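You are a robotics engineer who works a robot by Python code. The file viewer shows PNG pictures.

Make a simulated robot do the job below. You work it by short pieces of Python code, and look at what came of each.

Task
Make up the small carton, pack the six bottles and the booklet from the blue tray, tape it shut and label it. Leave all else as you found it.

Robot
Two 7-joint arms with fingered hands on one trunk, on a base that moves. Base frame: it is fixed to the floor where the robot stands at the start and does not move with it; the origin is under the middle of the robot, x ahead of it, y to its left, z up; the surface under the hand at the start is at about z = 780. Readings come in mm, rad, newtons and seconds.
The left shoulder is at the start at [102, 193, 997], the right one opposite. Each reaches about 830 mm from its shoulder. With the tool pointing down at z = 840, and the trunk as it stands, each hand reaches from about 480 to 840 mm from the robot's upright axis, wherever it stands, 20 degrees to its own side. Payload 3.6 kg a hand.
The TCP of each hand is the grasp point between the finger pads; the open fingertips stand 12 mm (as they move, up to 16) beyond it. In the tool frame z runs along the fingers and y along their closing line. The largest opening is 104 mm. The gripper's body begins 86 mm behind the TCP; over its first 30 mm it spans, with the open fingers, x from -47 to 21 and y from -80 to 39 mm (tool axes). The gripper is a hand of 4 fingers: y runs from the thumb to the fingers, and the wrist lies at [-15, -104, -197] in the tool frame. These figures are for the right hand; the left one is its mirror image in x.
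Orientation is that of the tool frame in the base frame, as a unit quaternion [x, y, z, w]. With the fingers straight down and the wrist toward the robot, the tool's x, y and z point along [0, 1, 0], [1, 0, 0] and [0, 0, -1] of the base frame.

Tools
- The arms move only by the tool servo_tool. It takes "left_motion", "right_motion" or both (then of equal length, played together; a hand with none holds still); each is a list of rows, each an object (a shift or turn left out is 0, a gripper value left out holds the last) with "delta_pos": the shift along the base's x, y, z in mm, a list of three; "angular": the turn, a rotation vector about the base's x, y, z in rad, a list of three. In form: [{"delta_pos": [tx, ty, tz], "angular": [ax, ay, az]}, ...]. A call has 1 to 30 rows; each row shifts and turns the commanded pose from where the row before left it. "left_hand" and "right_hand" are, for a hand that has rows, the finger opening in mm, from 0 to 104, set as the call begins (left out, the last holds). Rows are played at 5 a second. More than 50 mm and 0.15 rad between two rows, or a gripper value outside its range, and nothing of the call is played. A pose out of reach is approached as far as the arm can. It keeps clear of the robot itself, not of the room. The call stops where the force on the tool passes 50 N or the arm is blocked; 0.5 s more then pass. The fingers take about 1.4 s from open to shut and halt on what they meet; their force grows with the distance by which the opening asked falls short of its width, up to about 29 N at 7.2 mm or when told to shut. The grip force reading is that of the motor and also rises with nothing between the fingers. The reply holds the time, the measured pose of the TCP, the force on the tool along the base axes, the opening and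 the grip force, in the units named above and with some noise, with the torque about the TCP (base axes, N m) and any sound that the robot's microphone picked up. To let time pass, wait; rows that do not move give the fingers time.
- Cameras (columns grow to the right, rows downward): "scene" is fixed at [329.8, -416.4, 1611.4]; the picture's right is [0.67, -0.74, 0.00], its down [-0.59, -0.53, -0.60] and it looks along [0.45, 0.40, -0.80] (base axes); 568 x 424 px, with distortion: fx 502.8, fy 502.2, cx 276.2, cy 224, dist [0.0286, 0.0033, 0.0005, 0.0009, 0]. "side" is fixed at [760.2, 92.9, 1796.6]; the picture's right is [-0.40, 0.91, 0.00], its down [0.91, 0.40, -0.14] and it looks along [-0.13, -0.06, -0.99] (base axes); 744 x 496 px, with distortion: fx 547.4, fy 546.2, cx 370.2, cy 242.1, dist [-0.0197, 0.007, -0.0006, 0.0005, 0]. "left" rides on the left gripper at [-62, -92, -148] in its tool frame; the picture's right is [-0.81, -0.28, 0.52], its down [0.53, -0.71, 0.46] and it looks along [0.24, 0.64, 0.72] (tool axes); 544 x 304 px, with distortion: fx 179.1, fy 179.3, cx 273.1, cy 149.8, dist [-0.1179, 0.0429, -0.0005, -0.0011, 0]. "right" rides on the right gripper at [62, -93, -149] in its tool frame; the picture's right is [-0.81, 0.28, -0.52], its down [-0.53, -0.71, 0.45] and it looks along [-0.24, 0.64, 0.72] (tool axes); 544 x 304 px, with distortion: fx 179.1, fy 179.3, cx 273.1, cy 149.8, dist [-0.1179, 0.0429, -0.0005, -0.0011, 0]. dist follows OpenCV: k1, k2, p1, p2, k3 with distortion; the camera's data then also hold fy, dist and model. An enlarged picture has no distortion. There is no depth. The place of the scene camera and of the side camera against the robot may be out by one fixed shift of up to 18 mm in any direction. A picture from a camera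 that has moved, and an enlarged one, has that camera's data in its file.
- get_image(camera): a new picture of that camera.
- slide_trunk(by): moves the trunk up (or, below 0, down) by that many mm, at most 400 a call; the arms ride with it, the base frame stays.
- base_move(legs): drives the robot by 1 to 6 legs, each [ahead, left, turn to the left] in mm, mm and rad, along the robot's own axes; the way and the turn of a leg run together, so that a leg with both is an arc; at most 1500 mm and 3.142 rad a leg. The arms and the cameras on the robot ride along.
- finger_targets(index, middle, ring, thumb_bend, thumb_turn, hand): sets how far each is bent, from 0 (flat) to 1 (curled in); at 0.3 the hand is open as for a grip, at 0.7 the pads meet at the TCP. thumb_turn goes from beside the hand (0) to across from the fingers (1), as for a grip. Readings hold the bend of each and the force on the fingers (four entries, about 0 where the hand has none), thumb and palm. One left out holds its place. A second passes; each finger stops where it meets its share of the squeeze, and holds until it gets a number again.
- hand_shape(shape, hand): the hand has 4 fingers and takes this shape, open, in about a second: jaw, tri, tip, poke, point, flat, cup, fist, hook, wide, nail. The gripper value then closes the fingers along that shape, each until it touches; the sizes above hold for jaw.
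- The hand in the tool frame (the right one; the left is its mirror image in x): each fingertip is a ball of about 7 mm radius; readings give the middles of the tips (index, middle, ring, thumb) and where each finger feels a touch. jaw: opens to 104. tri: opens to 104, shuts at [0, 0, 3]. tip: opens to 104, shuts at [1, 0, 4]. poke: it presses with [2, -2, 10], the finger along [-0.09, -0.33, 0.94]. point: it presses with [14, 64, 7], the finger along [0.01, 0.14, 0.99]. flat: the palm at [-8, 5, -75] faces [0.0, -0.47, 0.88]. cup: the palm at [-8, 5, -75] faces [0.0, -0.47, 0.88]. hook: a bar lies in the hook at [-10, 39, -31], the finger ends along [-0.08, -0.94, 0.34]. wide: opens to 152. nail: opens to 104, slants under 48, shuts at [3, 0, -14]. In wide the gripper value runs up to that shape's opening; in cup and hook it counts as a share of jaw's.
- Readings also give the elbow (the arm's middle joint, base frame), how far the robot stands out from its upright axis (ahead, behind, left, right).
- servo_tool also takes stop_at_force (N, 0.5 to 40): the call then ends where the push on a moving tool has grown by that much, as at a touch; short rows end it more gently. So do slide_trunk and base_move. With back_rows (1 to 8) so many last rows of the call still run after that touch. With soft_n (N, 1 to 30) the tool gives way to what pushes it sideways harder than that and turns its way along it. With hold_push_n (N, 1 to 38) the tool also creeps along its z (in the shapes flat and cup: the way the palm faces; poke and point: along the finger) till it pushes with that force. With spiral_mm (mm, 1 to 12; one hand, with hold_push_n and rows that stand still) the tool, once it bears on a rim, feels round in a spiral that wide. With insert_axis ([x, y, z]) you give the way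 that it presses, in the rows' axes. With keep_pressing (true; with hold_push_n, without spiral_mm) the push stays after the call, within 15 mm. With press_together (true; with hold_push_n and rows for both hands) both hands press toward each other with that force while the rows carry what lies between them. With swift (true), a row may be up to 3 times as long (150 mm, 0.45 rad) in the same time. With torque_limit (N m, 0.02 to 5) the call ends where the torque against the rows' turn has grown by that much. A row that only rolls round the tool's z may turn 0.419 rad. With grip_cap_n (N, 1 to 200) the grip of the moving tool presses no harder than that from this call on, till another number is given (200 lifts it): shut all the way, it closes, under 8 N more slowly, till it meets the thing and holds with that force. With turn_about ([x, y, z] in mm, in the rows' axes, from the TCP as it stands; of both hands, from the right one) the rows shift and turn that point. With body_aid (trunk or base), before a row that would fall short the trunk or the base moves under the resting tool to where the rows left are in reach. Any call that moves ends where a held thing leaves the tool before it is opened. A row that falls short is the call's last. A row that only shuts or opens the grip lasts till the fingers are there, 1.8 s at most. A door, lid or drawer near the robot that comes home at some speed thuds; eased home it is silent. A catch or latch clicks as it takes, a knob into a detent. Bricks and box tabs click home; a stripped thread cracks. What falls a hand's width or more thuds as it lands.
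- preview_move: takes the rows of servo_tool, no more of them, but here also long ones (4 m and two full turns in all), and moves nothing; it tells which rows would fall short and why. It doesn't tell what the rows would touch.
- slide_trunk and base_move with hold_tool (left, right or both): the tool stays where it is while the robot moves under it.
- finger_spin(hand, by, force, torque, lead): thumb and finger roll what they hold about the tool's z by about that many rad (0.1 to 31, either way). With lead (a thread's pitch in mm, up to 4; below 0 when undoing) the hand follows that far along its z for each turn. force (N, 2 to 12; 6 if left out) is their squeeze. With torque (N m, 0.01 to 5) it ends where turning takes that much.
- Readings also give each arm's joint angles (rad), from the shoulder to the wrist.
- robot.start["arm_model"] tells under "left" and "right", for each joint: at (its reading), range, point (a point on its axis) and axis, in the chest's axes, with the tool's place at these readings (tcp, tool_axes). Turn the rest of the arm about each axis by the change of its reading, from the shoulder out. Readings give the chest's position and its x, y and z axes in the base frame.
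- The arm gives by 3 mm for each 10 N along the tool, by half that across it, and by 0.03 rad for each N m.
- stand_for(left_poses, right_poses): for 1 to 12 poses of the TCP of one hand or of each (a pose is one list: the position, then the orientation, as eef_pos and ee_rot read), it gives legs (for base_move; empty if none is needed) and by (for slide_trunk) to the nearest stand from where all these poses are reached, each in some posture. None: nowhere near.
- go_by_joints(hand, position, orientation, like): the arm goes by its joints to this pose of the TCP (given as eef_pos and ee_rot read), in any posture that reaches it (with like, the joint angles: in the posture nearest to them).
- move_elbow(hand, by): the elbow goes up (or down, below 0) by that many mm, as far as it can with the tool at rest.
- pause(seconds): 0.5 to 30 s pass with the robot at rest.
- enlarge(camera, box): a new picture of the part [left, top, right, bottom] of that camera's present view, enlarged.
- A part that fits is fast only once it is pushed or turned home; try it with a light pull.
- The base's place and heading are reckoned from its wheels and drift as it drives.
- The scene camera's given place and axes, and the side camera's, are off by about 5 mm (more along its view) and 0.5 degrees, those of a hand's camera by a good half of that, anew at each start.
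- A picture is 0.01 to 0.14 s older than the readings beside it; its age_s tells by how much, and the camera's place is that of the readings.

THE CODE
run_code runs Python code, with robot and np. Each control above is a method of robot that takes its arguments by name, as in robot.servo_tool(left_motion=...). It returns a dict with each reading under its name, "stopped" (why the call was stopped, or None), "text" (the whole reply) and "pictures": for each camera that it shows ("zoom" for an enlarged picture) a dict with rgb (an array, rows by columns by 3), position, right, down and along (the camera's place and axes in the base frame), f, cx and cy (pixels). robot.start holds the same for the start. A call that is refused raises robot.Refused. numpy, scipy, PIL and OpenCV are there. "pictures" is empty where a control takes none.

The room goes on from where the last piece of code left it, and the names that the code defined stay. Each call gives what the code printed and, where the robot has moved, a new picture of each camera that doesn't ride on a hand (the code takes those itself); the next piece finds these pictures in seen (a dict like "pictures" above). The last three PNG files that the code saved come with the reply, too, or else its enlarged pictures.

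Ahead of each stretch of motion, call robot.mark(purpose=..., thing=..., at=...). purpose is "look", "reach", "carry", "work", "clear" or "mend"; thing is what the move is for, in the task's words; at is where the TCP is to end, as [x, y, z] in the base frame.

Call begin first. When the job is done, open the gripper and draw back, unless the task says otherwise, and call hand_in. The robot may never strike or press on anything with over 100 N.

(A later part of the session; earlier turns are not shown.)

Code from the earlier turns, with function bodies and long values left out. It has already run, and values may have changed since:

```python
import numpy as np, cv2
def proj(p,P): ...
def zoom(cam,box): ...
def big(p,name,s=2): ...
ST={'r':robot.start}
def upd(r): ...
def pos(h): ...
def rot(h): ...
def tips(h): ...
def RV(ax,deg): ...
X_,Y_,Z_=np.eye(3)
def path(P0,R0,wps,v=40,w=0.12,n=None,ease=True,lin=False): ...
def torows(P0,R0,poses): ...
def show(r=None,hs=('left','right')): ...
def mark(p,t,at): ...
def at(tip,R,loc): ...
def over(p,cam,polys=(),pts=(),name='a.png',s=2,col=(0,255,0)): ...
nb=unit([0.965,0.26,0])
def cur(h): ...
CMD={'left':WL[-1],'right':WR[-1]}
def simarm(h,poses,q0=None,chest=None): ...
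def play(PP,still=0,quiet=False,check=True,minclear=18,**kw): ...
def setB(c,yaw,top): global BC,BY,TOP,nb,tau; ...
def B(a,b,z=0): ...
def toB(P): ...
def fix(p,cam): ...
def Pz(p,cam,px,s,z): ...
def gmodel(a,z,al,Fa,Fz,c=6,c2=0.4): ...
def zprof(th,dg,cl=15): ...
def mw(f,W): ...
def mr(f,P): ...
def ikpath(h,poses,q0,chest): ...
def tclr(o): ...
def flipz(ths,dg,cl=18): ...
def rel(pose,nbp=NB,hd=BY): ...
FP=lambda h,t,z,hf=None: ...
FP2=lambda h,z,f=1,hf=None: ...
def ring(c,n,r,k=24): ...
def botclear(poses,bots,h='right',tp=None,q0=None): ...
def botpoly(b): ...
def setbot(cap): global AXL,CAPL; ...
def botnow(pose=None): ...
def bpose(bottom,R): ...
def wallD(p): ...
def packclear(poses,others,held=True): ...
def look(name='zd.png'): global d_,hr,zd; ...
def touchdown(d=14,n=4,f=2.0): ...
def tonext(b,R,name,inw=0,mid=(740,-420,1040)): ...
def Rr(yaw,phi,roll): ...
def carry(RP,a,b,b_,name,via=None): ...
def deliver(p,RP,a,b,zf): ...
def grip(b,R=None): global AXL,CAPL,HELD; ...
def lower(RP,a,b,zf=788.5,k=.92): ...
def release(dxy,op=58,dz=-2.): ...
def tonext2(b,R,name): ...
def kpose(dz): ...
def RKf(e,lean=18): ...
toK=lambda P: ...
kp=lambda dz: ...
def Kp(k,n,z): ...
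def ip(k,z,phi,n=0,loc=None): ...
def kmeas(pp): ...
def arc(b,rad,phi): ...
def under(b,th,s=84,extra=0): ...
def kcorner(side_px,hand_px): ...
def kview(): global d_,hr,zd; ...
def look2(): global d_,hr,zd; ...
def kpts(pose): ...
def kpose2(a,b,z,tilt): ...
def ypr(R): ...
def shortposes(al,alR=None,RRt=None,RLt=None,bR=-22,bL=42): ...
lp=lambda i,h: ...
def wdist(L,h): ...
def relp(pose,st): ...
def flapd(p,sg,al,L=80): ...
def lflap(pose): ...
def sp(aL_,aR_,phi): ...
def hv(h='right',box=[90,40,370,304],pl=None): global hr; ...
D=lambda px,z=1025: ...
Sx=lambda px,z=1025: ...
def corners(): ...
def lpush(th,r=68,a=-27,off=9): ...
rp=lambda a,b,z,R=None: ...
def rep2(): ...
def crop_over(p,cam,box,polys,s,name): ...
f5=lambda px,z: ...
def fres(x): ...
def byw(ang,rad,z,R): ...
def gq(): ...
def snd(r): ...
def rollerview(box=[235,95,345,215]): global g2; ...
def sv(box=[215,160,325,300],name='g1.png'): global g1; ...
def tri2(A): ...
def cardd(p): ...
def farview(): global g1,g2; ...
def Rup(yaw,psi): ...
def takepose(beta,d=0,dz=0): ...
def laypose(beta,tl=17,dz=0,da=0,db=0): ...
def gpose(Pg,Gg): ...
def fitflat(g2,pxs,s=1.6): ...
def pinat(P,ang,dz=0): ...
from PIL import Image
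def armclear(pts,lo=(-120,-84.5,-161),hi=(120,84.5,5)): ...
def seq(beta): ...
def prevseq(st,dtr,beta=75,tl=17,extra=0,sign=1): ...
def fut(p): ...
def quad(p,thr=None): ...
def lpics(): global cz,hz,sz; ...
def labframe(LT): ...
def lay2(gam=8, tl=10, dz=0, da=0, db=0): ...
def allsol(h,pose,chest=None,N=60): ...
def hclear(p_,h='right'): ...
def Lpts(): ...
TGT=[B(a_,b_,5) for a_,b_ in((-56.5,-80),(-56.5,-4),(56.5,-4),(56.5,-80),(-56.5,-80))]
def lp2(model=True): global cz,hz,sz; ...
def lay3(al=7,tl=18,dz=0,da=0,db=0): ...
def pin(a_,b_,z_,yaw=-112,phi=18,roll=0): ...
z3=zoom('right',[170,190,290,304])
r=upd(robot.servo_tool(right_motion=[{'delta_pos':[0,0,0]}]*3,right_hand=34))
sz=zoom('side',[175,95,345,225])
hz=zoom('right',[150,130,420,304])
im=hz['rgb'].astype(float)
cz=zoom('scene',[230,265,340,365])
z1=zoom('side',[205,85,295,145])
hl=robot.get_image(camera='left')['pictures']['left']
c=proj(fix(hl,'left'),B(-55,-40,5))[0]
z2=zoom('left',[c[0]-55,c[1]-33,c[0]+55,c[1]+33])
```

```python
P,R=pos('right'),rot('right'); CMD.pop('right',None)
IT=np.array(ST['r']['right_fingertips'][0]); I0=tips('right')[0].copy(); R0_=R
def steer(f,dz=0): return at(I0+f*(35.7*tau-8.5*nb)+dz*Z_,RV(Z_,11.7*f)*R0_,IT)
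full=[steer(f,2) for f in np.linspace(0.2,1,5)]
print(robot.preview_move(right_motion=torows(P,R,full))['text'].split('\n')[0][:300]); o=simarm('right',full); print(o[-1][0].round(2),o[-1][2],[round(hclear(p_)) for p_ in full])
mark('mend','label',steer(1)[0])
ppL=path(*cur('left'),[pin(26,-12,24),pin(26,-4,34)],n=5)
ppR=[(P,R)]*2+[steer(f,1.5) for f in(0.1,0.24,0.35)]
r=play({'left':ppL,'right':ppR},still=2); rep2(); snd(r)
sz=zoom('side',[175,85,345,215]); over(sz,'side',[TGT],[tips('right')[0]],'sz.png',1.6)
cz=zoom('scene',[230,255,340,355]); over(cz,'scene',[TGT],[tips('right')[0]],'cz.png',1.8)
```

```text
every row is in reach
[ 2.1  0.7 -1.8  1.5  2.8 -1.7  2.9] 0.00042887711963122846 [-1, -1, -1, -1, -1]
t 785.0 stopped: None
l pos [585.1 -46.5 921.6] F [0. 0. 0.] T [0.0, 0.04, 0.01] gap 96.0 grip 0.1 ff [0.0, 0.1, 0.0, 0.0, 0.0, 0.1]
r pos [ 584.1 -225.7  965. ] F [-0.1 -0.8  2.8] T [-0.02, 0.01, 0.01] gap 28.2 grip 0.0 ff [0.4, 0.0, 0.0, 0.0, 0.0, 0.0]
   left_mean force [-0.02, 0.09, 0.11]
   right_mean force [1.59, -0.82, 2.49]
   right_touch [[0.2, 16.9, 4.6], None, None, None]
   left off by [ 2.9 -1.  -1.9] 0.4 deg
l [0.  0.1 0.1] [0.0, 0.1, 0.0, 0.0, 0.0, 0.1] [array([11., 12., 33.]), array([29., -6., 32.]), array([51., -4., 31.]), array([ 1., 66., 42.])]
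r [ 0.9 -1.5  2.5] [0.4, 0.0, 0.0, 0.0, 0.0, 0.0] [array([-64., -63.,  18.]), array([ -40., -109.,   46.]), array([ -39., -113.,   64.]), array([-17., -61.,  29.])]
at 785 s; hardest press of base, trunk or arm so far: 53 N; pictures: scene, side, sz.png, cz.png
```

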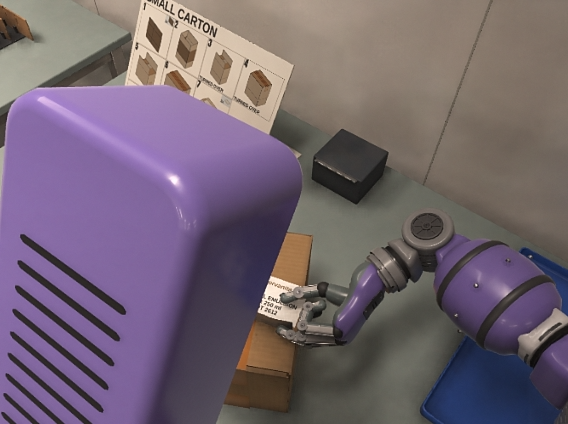

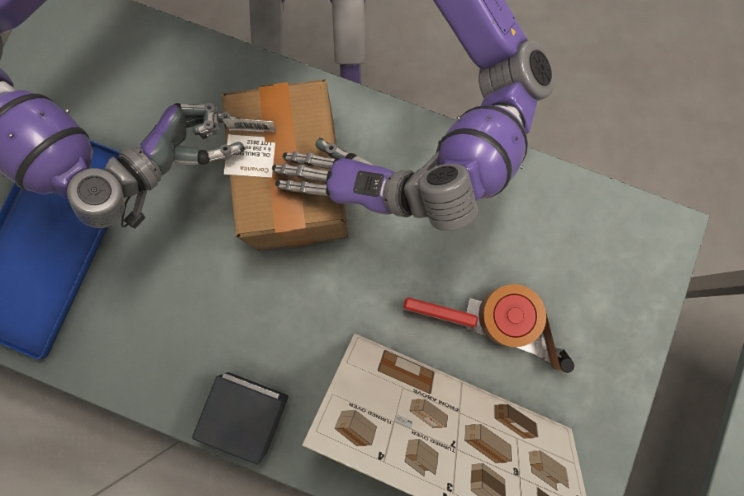

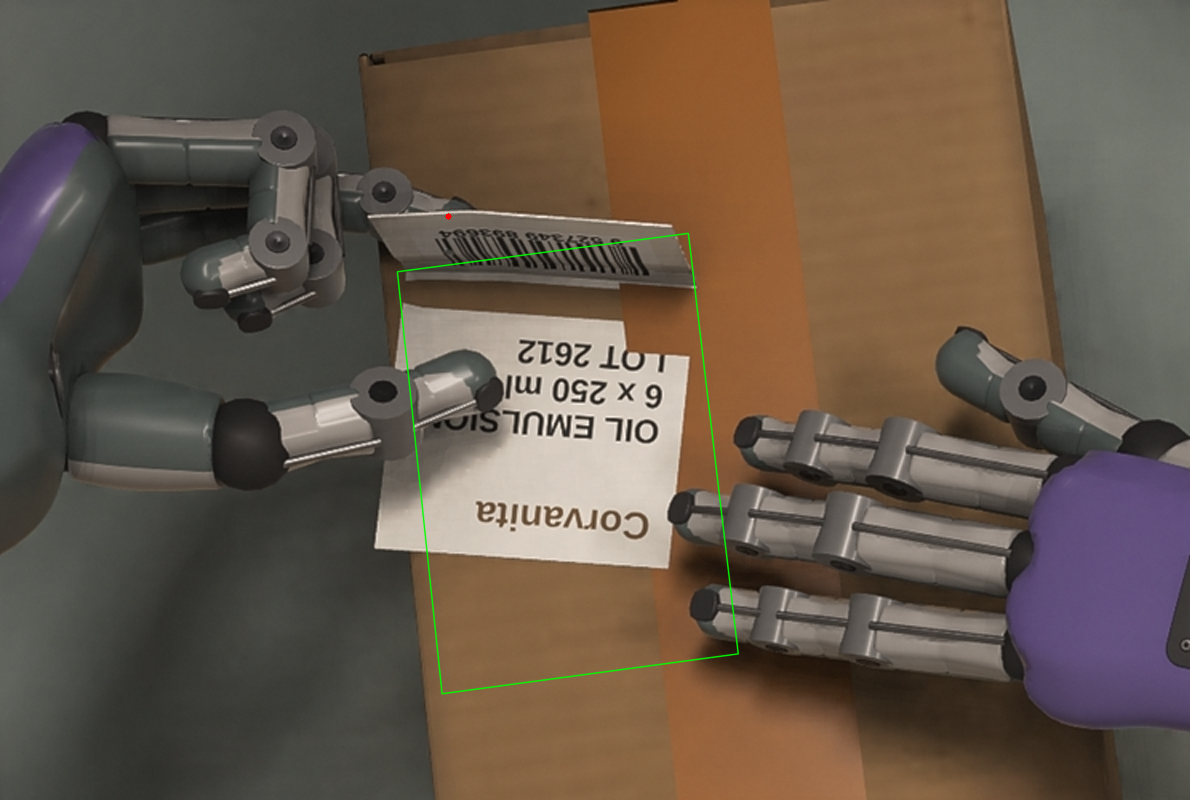

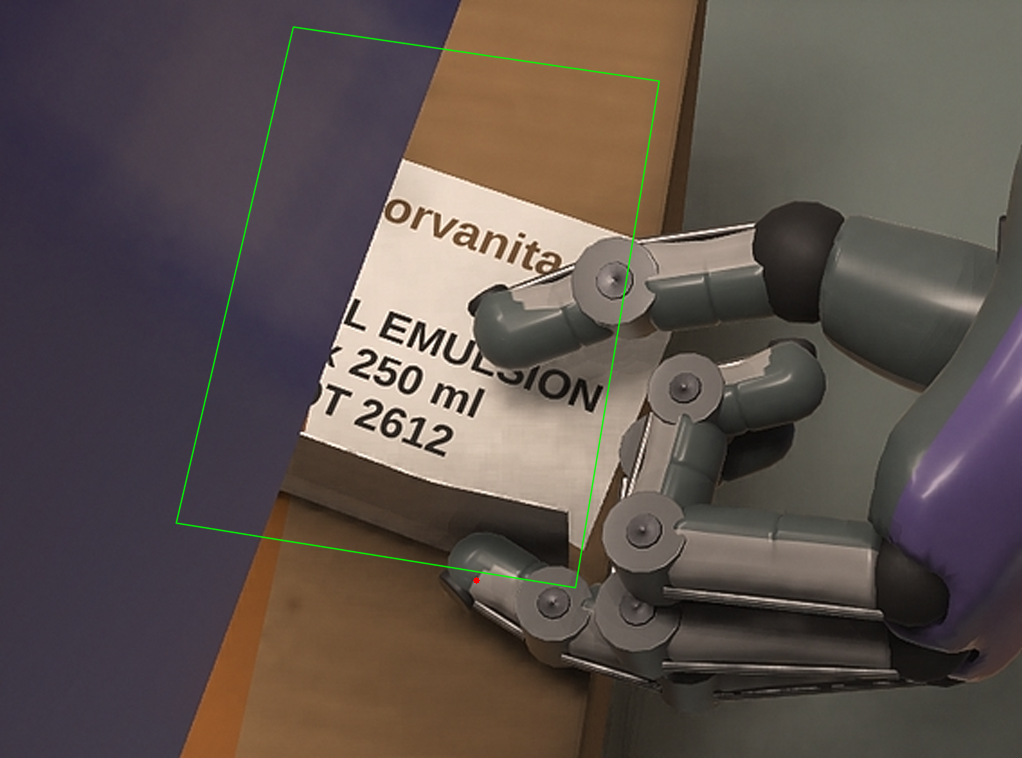

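```python
print(r['right_fingertips'],r['right_bend'],r['right_wrist_torque'])
r=upd(robot.pause(seconds=0.6)); show(r,('right',)); rep2(); print(r['right_fingertips'],r['right_bend'],r['right_joint angles'])
def gam(p,name,s=2.2,g=0.6):
    im=p['rgb'].astype(float); Image.fromarray(np.clip(255*(im/255)**g,0,255).astype(np.uint8)).resize((int(im.shape[1]*s),int(im.shape[0]*s)),Image.LANCZOS).save(name)
hz=zoom('right',[200,120,340,230]); gam(hz,'hz.png')
sz=zoom('side',[195,95,305,185]); over(sz,'side',[],[tips('right')[0],tips('right')[3]],'sz.png',1.6)
hl=robot.get_image(camera='left')['pictures']['left']; c=proj(fix(hl,'left'),B(-45,-40,15))[0]
z2=zoom('left',[c[0]-55,c[1]-33,c[0]+55,c[1]+33]); over(z2,'left',[],[tips('right')[0],tips('right')[3]],'z2.png',2.2)
```

```text
[[0.4, 23.0, 5.2], [-9.0, -2.8, -47.5], [-25.2, -7.5, -55.9], [-1.2, -25.3, 2.9]] [0.56, 0.93, 0.95, 0.58, 1.0] [-0.02, 0.01, 0.01]
t 785.6 stopped: None
r pos [ 584.6 -224.8  964.9] F [-0.5 -0.4 -0.1] T [-0.05, 0.02, -0.01] gap 35.0 grip 0.1 ff [0.4, 0.1, 0.1, 0.0, 0.1, 0.0]
   left_mean force [0.15, -0.16, 0.14]
   right_mean force [-0.29, -0.04, 0.72]
l [ 0.  -0.2  0.1] [0.1, 0.1, 0.1, 0.0, 0.0, 0.1] [array([11., 12., 33.]), array([29., -6., 32.]), array([52., -3., 31.]), array([ 1., 66., 42.])]
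r [-0.3  0.1  0.7] [0.4, 0.1, 0.1, 0.0, 0.1, 0.0] [array([-67., -63.,  17.]), array([ -40., -109.,   46.]), array([ -38., -113.,   64.]), array([-16., -61.,  29.])]
[[0.0, 26.7, 4.3], [-9.0, -2.8, -47.5], [-25.2, -7.5, -55.9], [-1.2, -25.3, 2.9]] [0.54, 0.93, 0.95, 0.57, 1.0] [2.147, 0.84, -1.759, 1.714, 2.794, -1.503, 2.976]
at 786 s; hardest press of base, trunk or arm so far: 53 N; pictures: scene, side, hz.png, sz.png, z2.png
```

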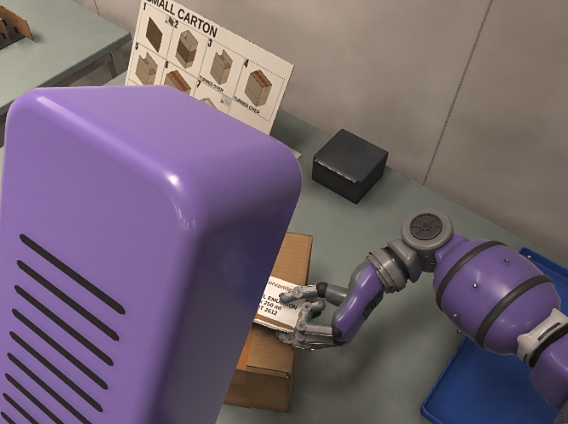

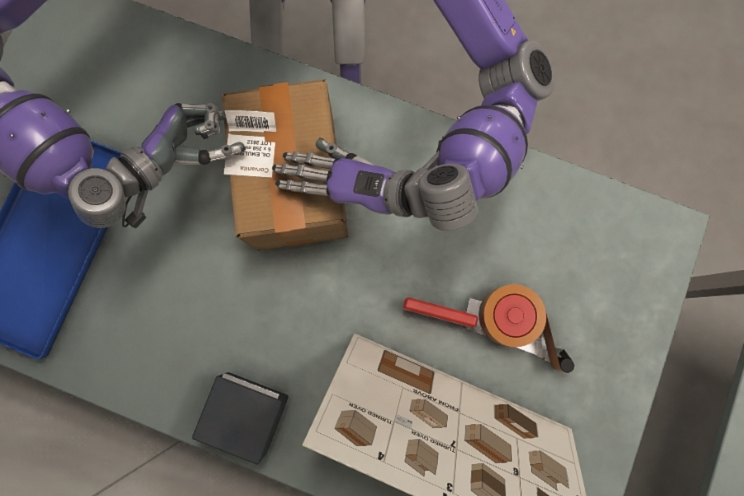

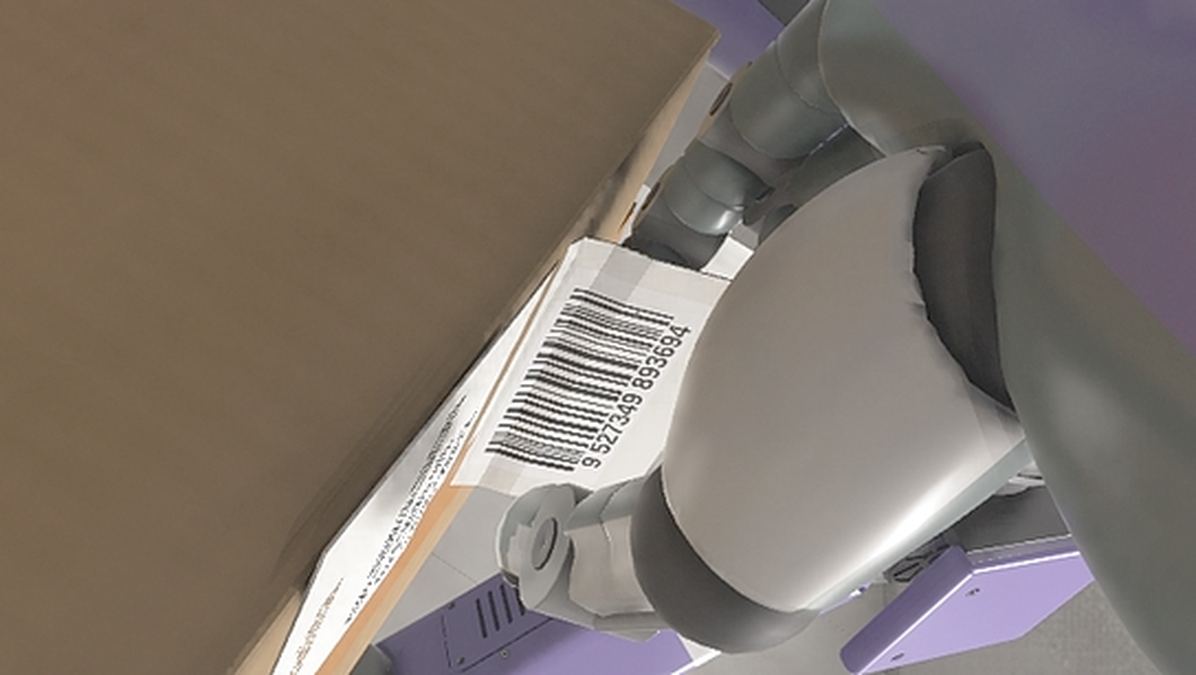

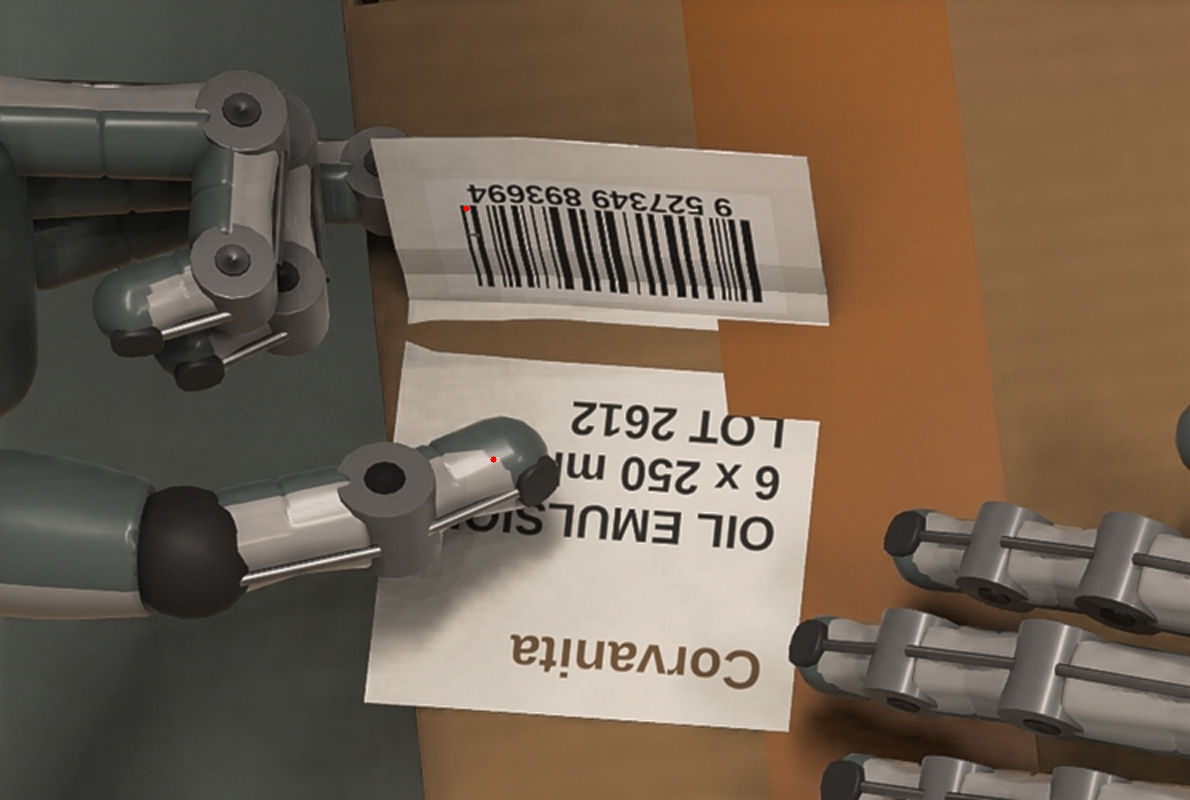

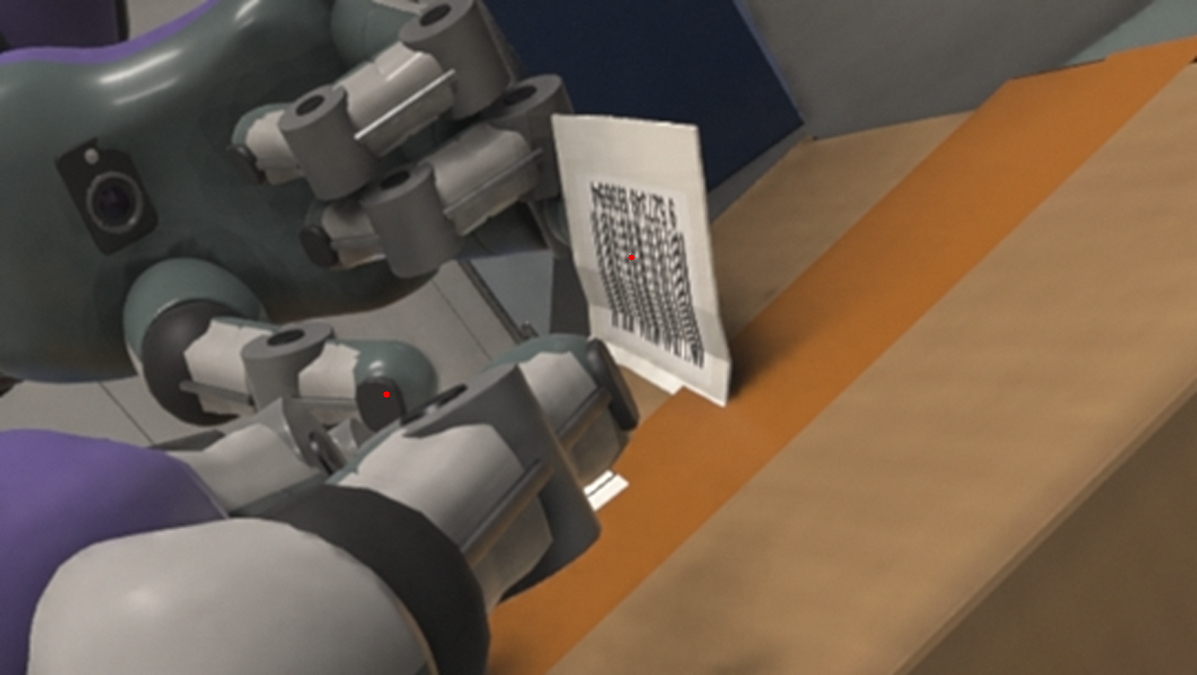

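```python
P,R=pos('right'),rot('right'); CMD.clear()
def vB(v): return np.array([v@tau,v@nb,v[2]]).round(2)
print(toB(P).round(1),vB(R.apply(X_)),vB(R.apply(Y_)),vB(R.apply(Z_)))
PT2=np.array([0.3,-2.0,3.6])
Rn=RV(Z_,-8)*RV(nb,-7)*R
pn=at(B(-53.5,-65,25.5),Rn,PT2); print(toB(pn[0]).round(1),vB(Rn.apply(X_)),vB(Rn.apply(Y_)),vB(Rn.apply(Z_)))
print('DIP',toB(pn[0]+Rn.apply([3,18,-17])).round(0),'PIP',toB(pn[0]+Rn.apply([6,40,-38])).round(0),'open idx',toB(pn[0]+Rn.apply([0,26,4])).round(0))
pp=[(P,R)]+path(P,R,[pn],n=5)
print(robot.preview_move(right_motion=torows(P,R,pp))['text'].split('\n')[0][:300]); o=simarm('right',pp); print(o[-1][0].round(2),o[-1][2])
```

```text
[-40.9 -65.6  23.9] [ 0.2 -0.3 -0.9] [-1.  -0.1 -0.2] [-0.   1.  -0.3]
[-56.  -68.2  26.1] [ 0.3 -0.3 -0.9] [-0.9  0.1 -0.3] [ 0.2  0.9 -0.3]
DIP [-75. -84.  22.] PIP [ -98. -103.   18.] open idx [-80. -63.  17.]
every row is in reach
[ 2.2  1.  -1.8  1.9  2.7 -1.3  3. ] 0.056147005129688204
at 786 s; hardest press of base, trunk or arm so far: 53 N; pictures: scene, side
```

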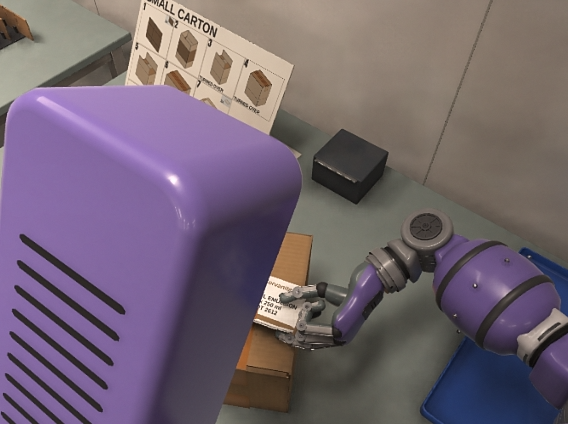

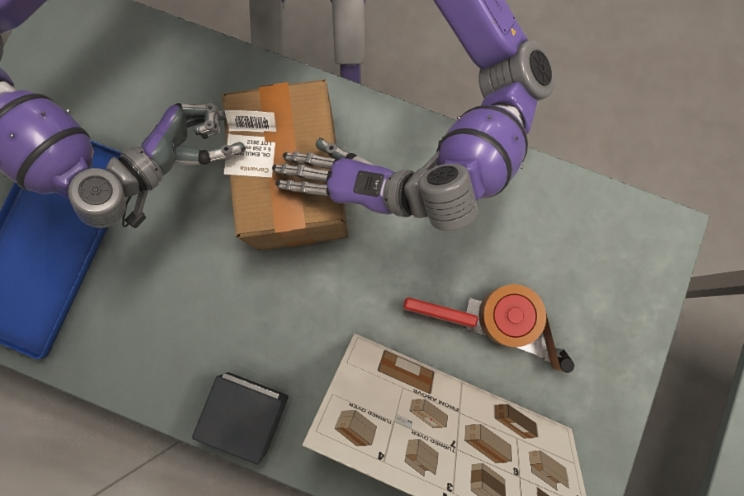

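```python
mark('mend','label',pn[0])
r=play({'right':pp},right_hand=12,grip_cap_n=4.5); print(r['right_fingertips'],[toB(t).round(1) for t in tips('right')[[0,3]]])
P1=pos('right'); err=pn[0]-P1; print(vB(err))
r=upd(robot.servo_tool(right_motion=[{'delta_pos':[0,0,0]}]*1,right_hand=0,grip_cap_n=4.5)); show(r,('right',)); print(r['right_fingertips'])
r=upd(robot.pause(seconds=0.5)); show(r,('right',)); print(r['right_fingertips'],[toB(t).round(1) for t in tips('right')[[0,3]]])
def lp3():
    global hz,sz,z2,cz
    hz=zoom('right',[180,130,340,260]); gam(hz,'hz.png')
    sz=zoom('side',[185,85,325,205]); over(sz,'side',[TGT],[tips('right')[0],tips('right')[3]],'sz.png',1.6)
    hl=robot.get_image(camera='left')['pictures']['left']; c=proj(fix(hl,'left'),pos('right')+15*tau)[0]
    z2=zoom('left',[c[0]-55,c[1]-33,c[0]+55,c[1]+33]); over(z2,'left',[],[tips('right')[0],tips('right')[3]],'z2.png',2.2)
lp3()
```

```text
t 787.9 stopped: stopped in row 6 (right hand): the held thing left the tool; the commanded pose is now the measured one
r pos [ 575.1 -233.4  966.5] F [ 0.2  0.1 -0.9] T [-0.03, 0.03, -0.01] gap 11.4 grip 0.0 ff [0.9, 0.0, 0.0, 0.1, 0.0, 0.0]
   right_touch [[-3.1, 11.8, 8.6], None, None, None]
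   right off by [ 2.   1.6 -0.6] 1.5 deg
[[-0.1, 16.0, 5.0], [-9.8, -3.0, -49.5], [-24.9, -7.6, -54.6], [0.5, -14.0, 2.5]] [array([-68.1, -62.4,  19.4]), array([-39.7, -66.4,  28.6])]
[-2.6 -0.3  0.6]
t 789.2 stopped: None
r pos [ 574.9 -233.6  966.5] F [ 0.  -0.4  0. ] T [0.02, -0.01, 0.0] gap 5.7 grip 3.2 ff [1.2, 0.0, 0.0, 0.0, 0.9, 0.1]
   left_mean force [0.08, 0.11, -0.13]
   right_mean force [-0.03, -0.16, 0.02]
   right_touch [[-0.1, 4.4, 5.2], None, None, [1.8, 2.0, -0.2]]
[[1.2, 9.9, 3.2], [-6.9, -4.5, -51.8], [-25.6, -6.9, -60.0], [0.3, -5.0, 2.0]]
t 789.8 stopped: None
r pos [ 574.9 -233.7  966.5] F [ 0.3 -0.3  0.3] T [0.0, 0.01, 0.02] gap 5.5 grip 3.0 ff [1.1, 0.0, 0.0, 0.0, 0.9, 0.1]
   left_mean force [-0.44, 0.14, -0.43]
   right_mean force [0.49, -0.48, -0.03]
   right_touch [[0.9, 4.1, 5.1], None, None, [2.1, 1.9, 0.3]]
[[1.2, 9.9, 3.2], [-7.3, -3.6, -53.6], [-24.8, -5.6, -59.4], [0.3, -5.0, 2.0]] [array([-62.5, -64.9,  20.6]), array([-48.7, -66.5,  26.2])]
at 790 s; hardest press of base, trunk or arm so far: 53 N; pictures: scene, side, hz.png, sz.png, z2.png
```

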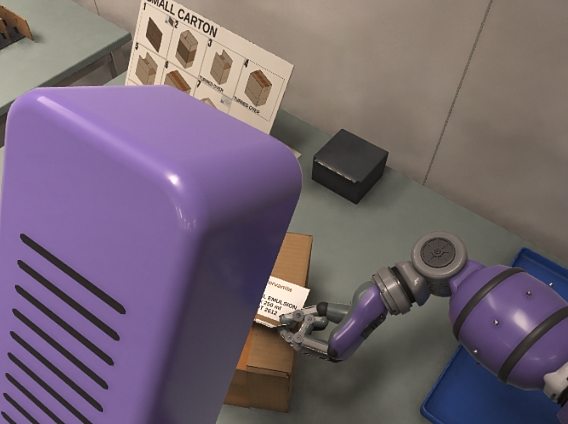

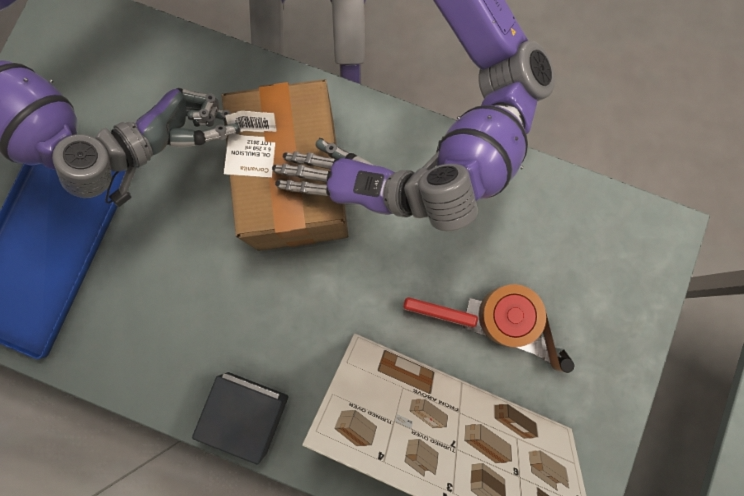

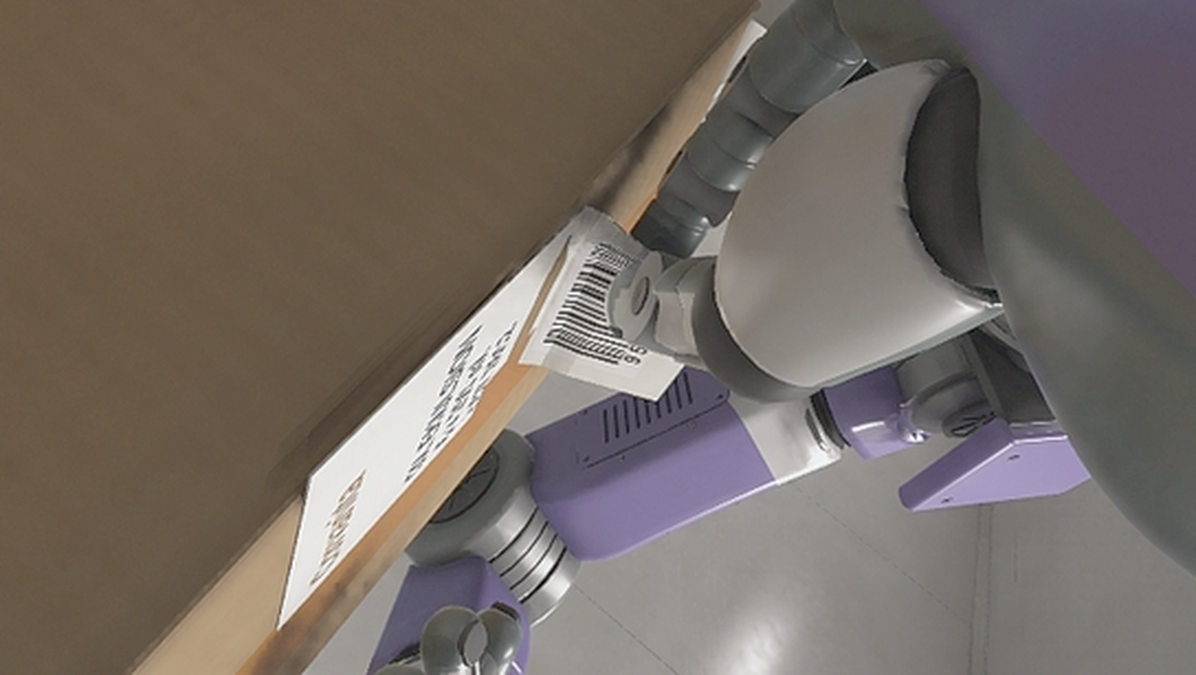

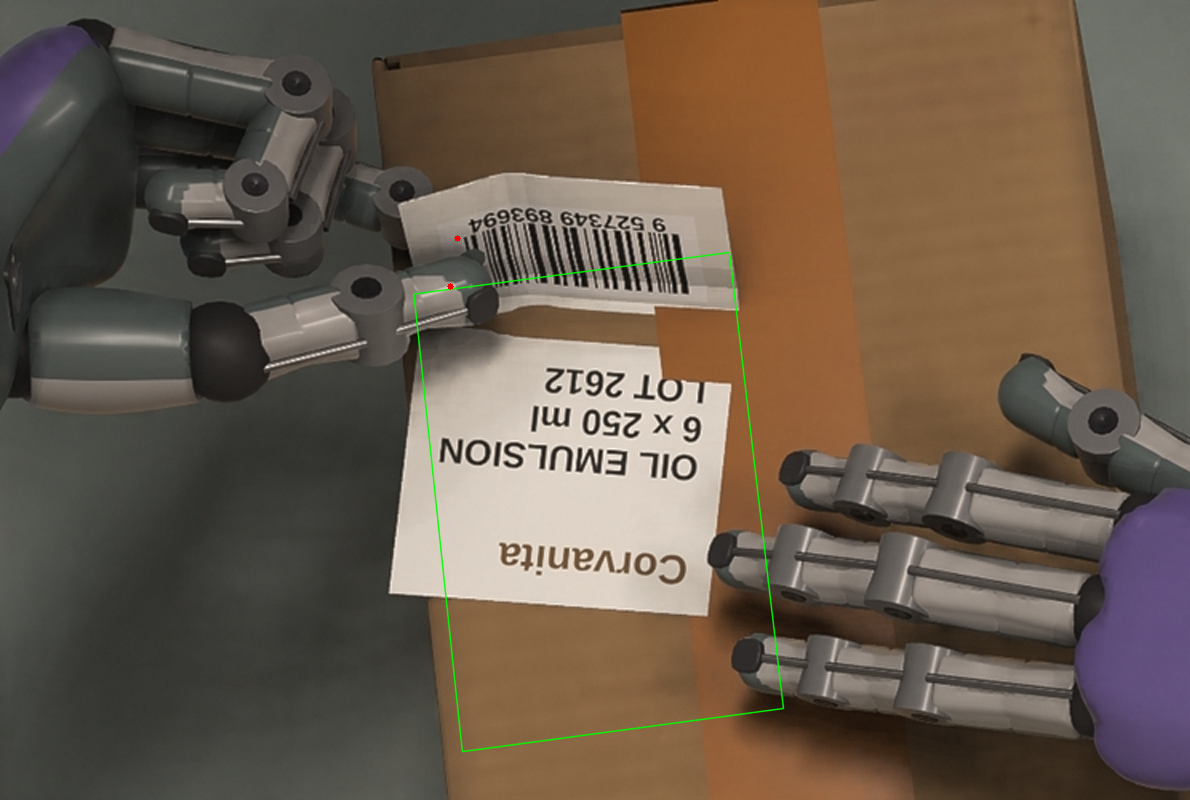

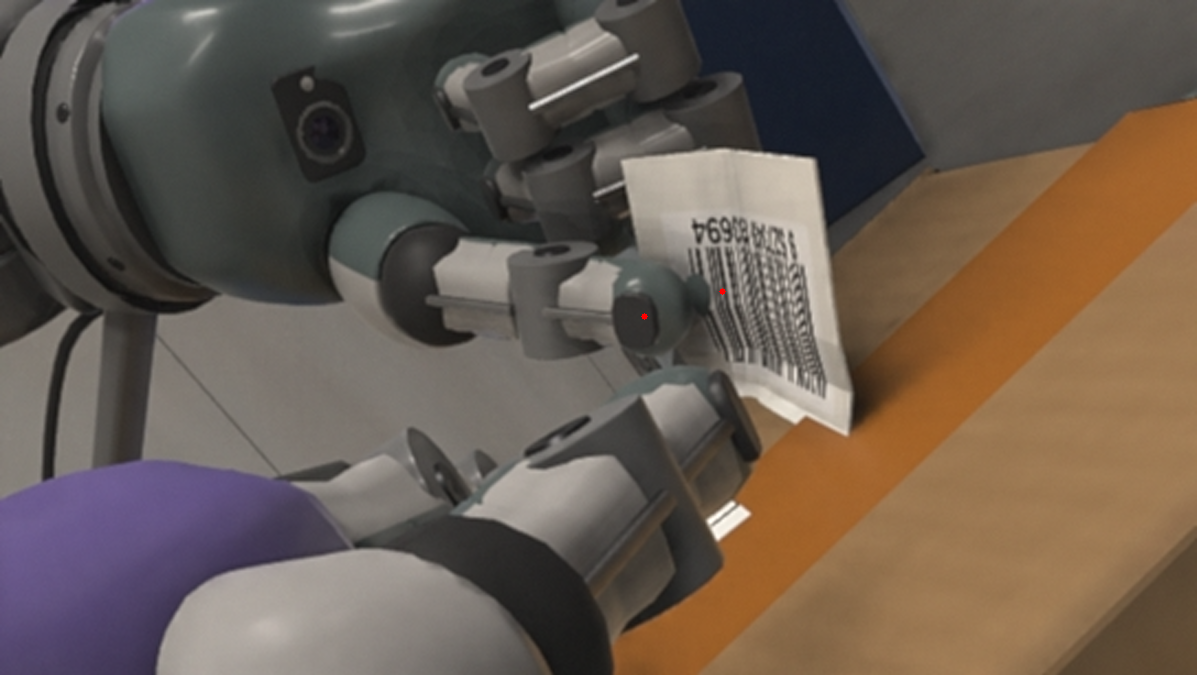

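```python
r=upd(robot.servo_tool(right_motion=[{'delta_pos':[0,0,0]}]*4,right_hand=0,grip_cap_n=6.5)); show(r,('right',)); print(r['right_fingertips'])
r=upd(robot.pause(seconds=0.5)); show(r,('right',)); print(r['right_fingertips'])
lp3()
```

```text
t 791.0 stopped: None
r pos [ 575.2 -233.9  966.2] F [ 0.  -2.5  0.5] T [0.01, 0.0, 0.0] gap 2.2 grip 5.8 ff [3.5, 0.0, 0.0, 0.0, 3.3, 0.0]
   left_mean force [0.02, 0.03, 0.13]
   right_mean force [0.49, -1.48, -0.25]
   right_touch [[1.6, 4.1, 4.4], None, None, [1.3, 3.7, 0.8]]
[[1.6, 8.4, 4.1], [-7.5, -2.1, -56.0], [-25.0, -5.1, -64.2], [0.7, -3.1, 2.2]]
t 791.5 stopped: None
r pos [ 575.3 -234.2  966.2] F [ 0.1 -1.8 -0.2] T [0.01, 0.0, 0.03] gap 0.6 grip 6.3 ff [5.0, 0.0, 0.0, 0.0, 4.8, 0.0]
   left_mean force [0.15, -0.31, -0.13]
   right_mean force [0.04, -2.0, 0.35]
   right_touch [[0.5, 3.5, 4.5], None, None, [1.3, 2.7, 1.4]]
[[0.8, 7.9, 3.7], [-8.2, -2.7, -57.8], [-24.9, -3.6, -64.9], [-0.4, -3.1, 2.3]]
at 791 s; hardest press of base, trunk or arm so far: 53 N; pictures: scene, side, hz.png, sz.png, z2.png
```

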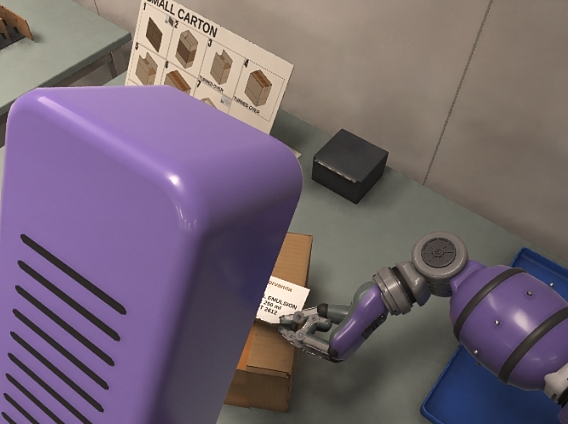

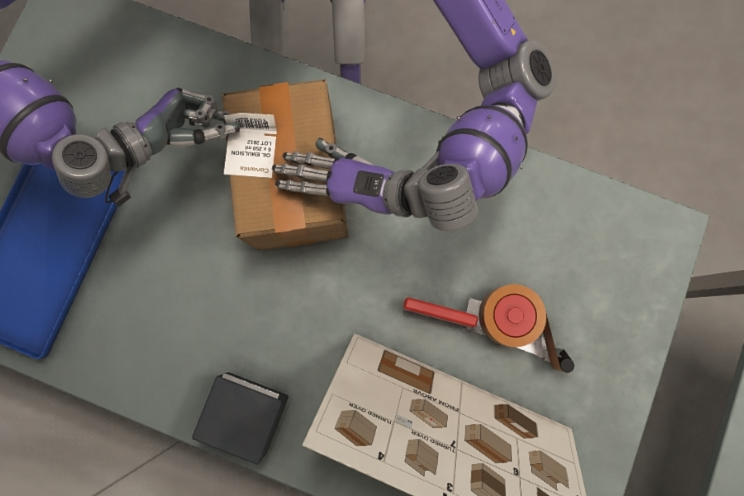

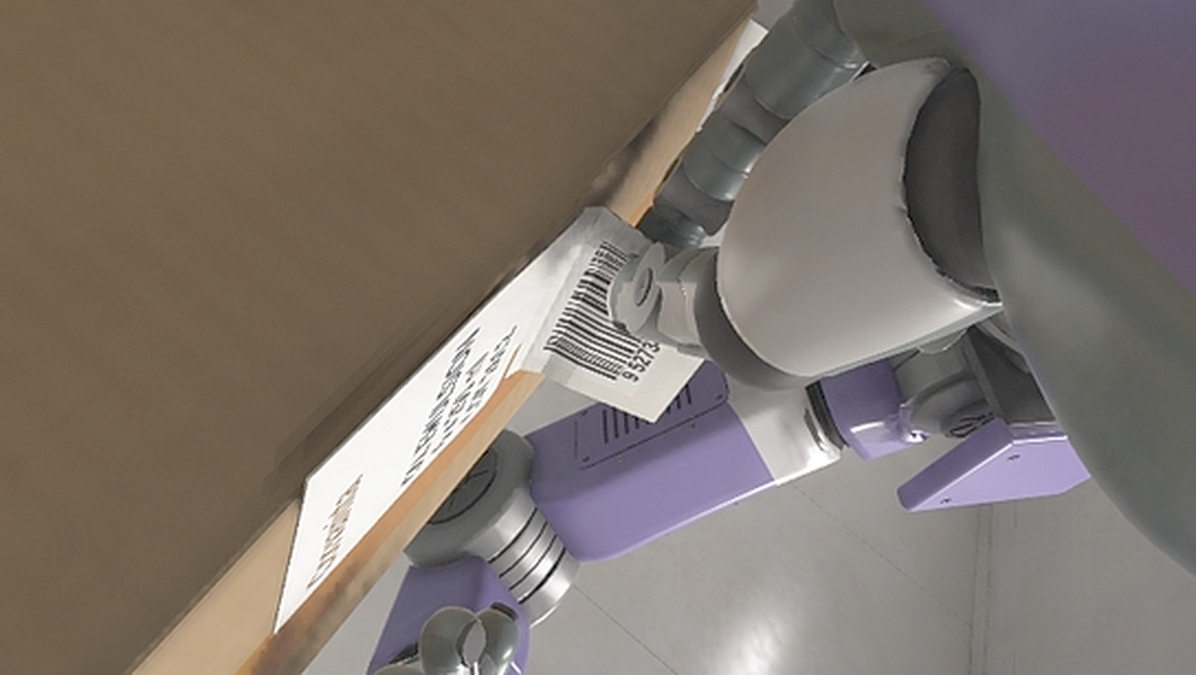

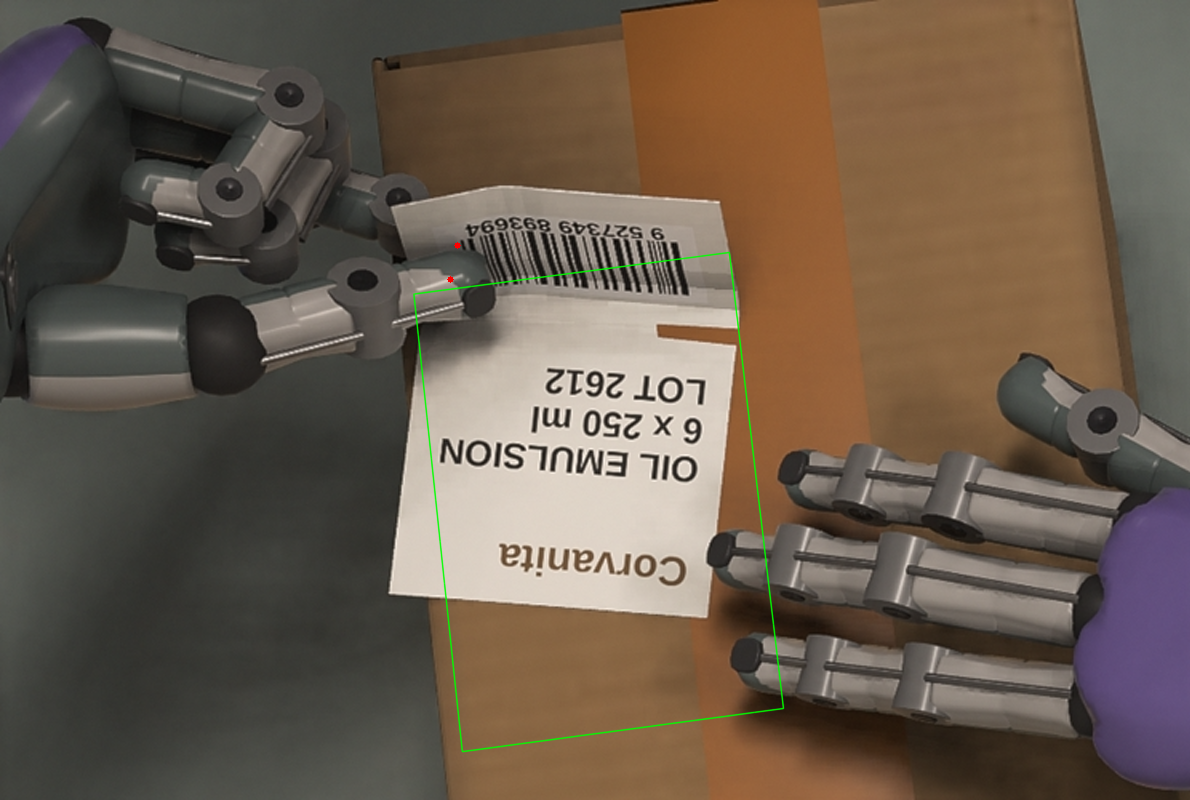

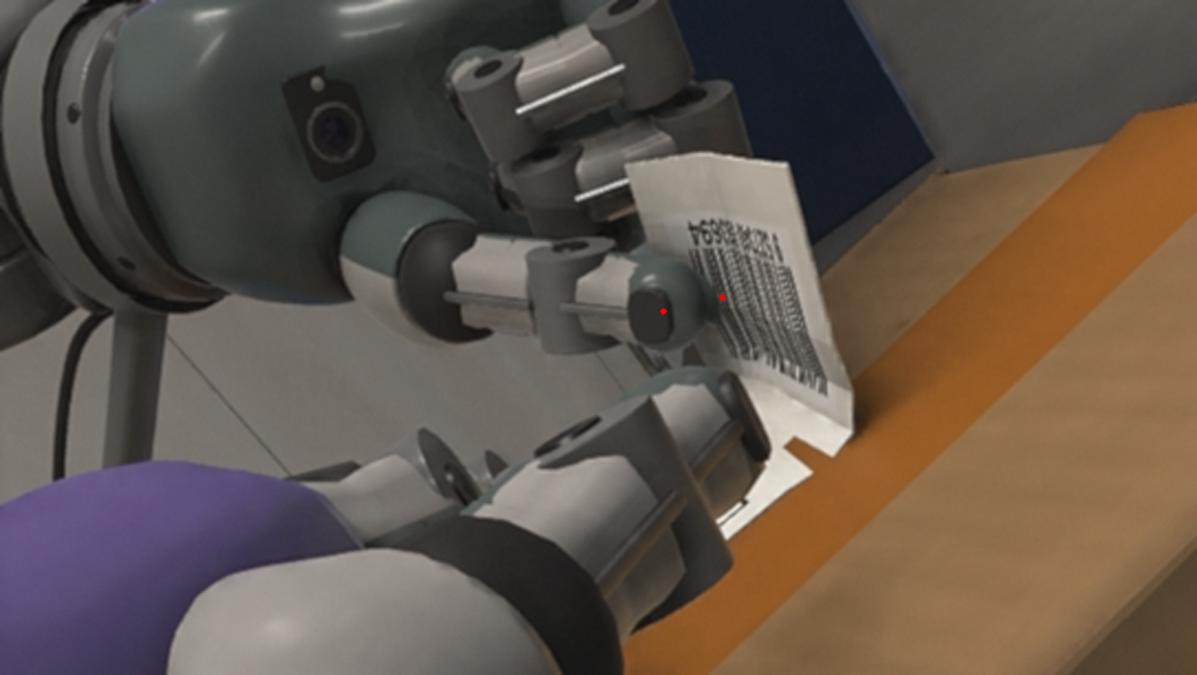

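```python
P,R=pos('right'),rot('right'); CMD.clear()
ud=RV(Z_,BY-11.7).apply(X_)
pp=[(P+a_*ud+z_*Z_,R) for a_,z_ in((1,4),(2,8),(3.5,13),(5.5,18),(8,23))]
mark('mend','label',pp[-1][0])
ppL=path(*cur('left'),[pin(27,16,36)],n=5,ease=False)
r=play({'right':pp,'left':ppL},stop_at_force=8); print(r['right_fingertips'],toB(pos('right')).round(1)); snd(r); rep2()
lp3()
```

```text
t 793.0 stopped: None
r pos [ 581.6 -232.2  988. ] F [ 0.5 -2.3 -0.4] T [-0.03, -0.01, 0.01] gap 1.1 grip 6.5 ff [6.2, 0.0, 0.1, 0.0, 5.4, 0.1]
l pos [572.8 -27.5 925.7] F [-0.2 -1.1 -0.1] T [0.0, 0.0, 0.01] gap 96.0 grip 0.0 ff [0.0, 0.0, 0.1, 0.0, 0.0, 0.0]
   right_touch [[1.5, 4.1, 3.9], None, None, [1.2, 2.8, 1.7]]
[[0.8, 7.9, 3.7], [-8.2, -2.7, -57.8], [-25.8, -3.7, -65.7], [1.2, -3.1, 2.5]] [-47.3 -70.3  47. ]
l [-0.7 -0.8 -0.1] [0.0, 0.0, 0.1, 0.0, 0.0, 0.0] [array([12., 34., 37.]), array([29., 16., 37.]), array([52., 19., 35.]), array([ 0., 88., 46.])]
r [-0.8 -2.2 -0.4] [6.2, 0.0, 0.1, 0.0, 5.4, 0.1] [array([-54., -67.,  43.]), array([ -55., -123.,   71.]), array([ -60., -126.,   89.]), array([-44., -68.,  46.])]
at 793 s; hardest press of base, trunk or arm so far: 53 N; pictures: scene, side, hz.png, sz.png, z2.png
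```

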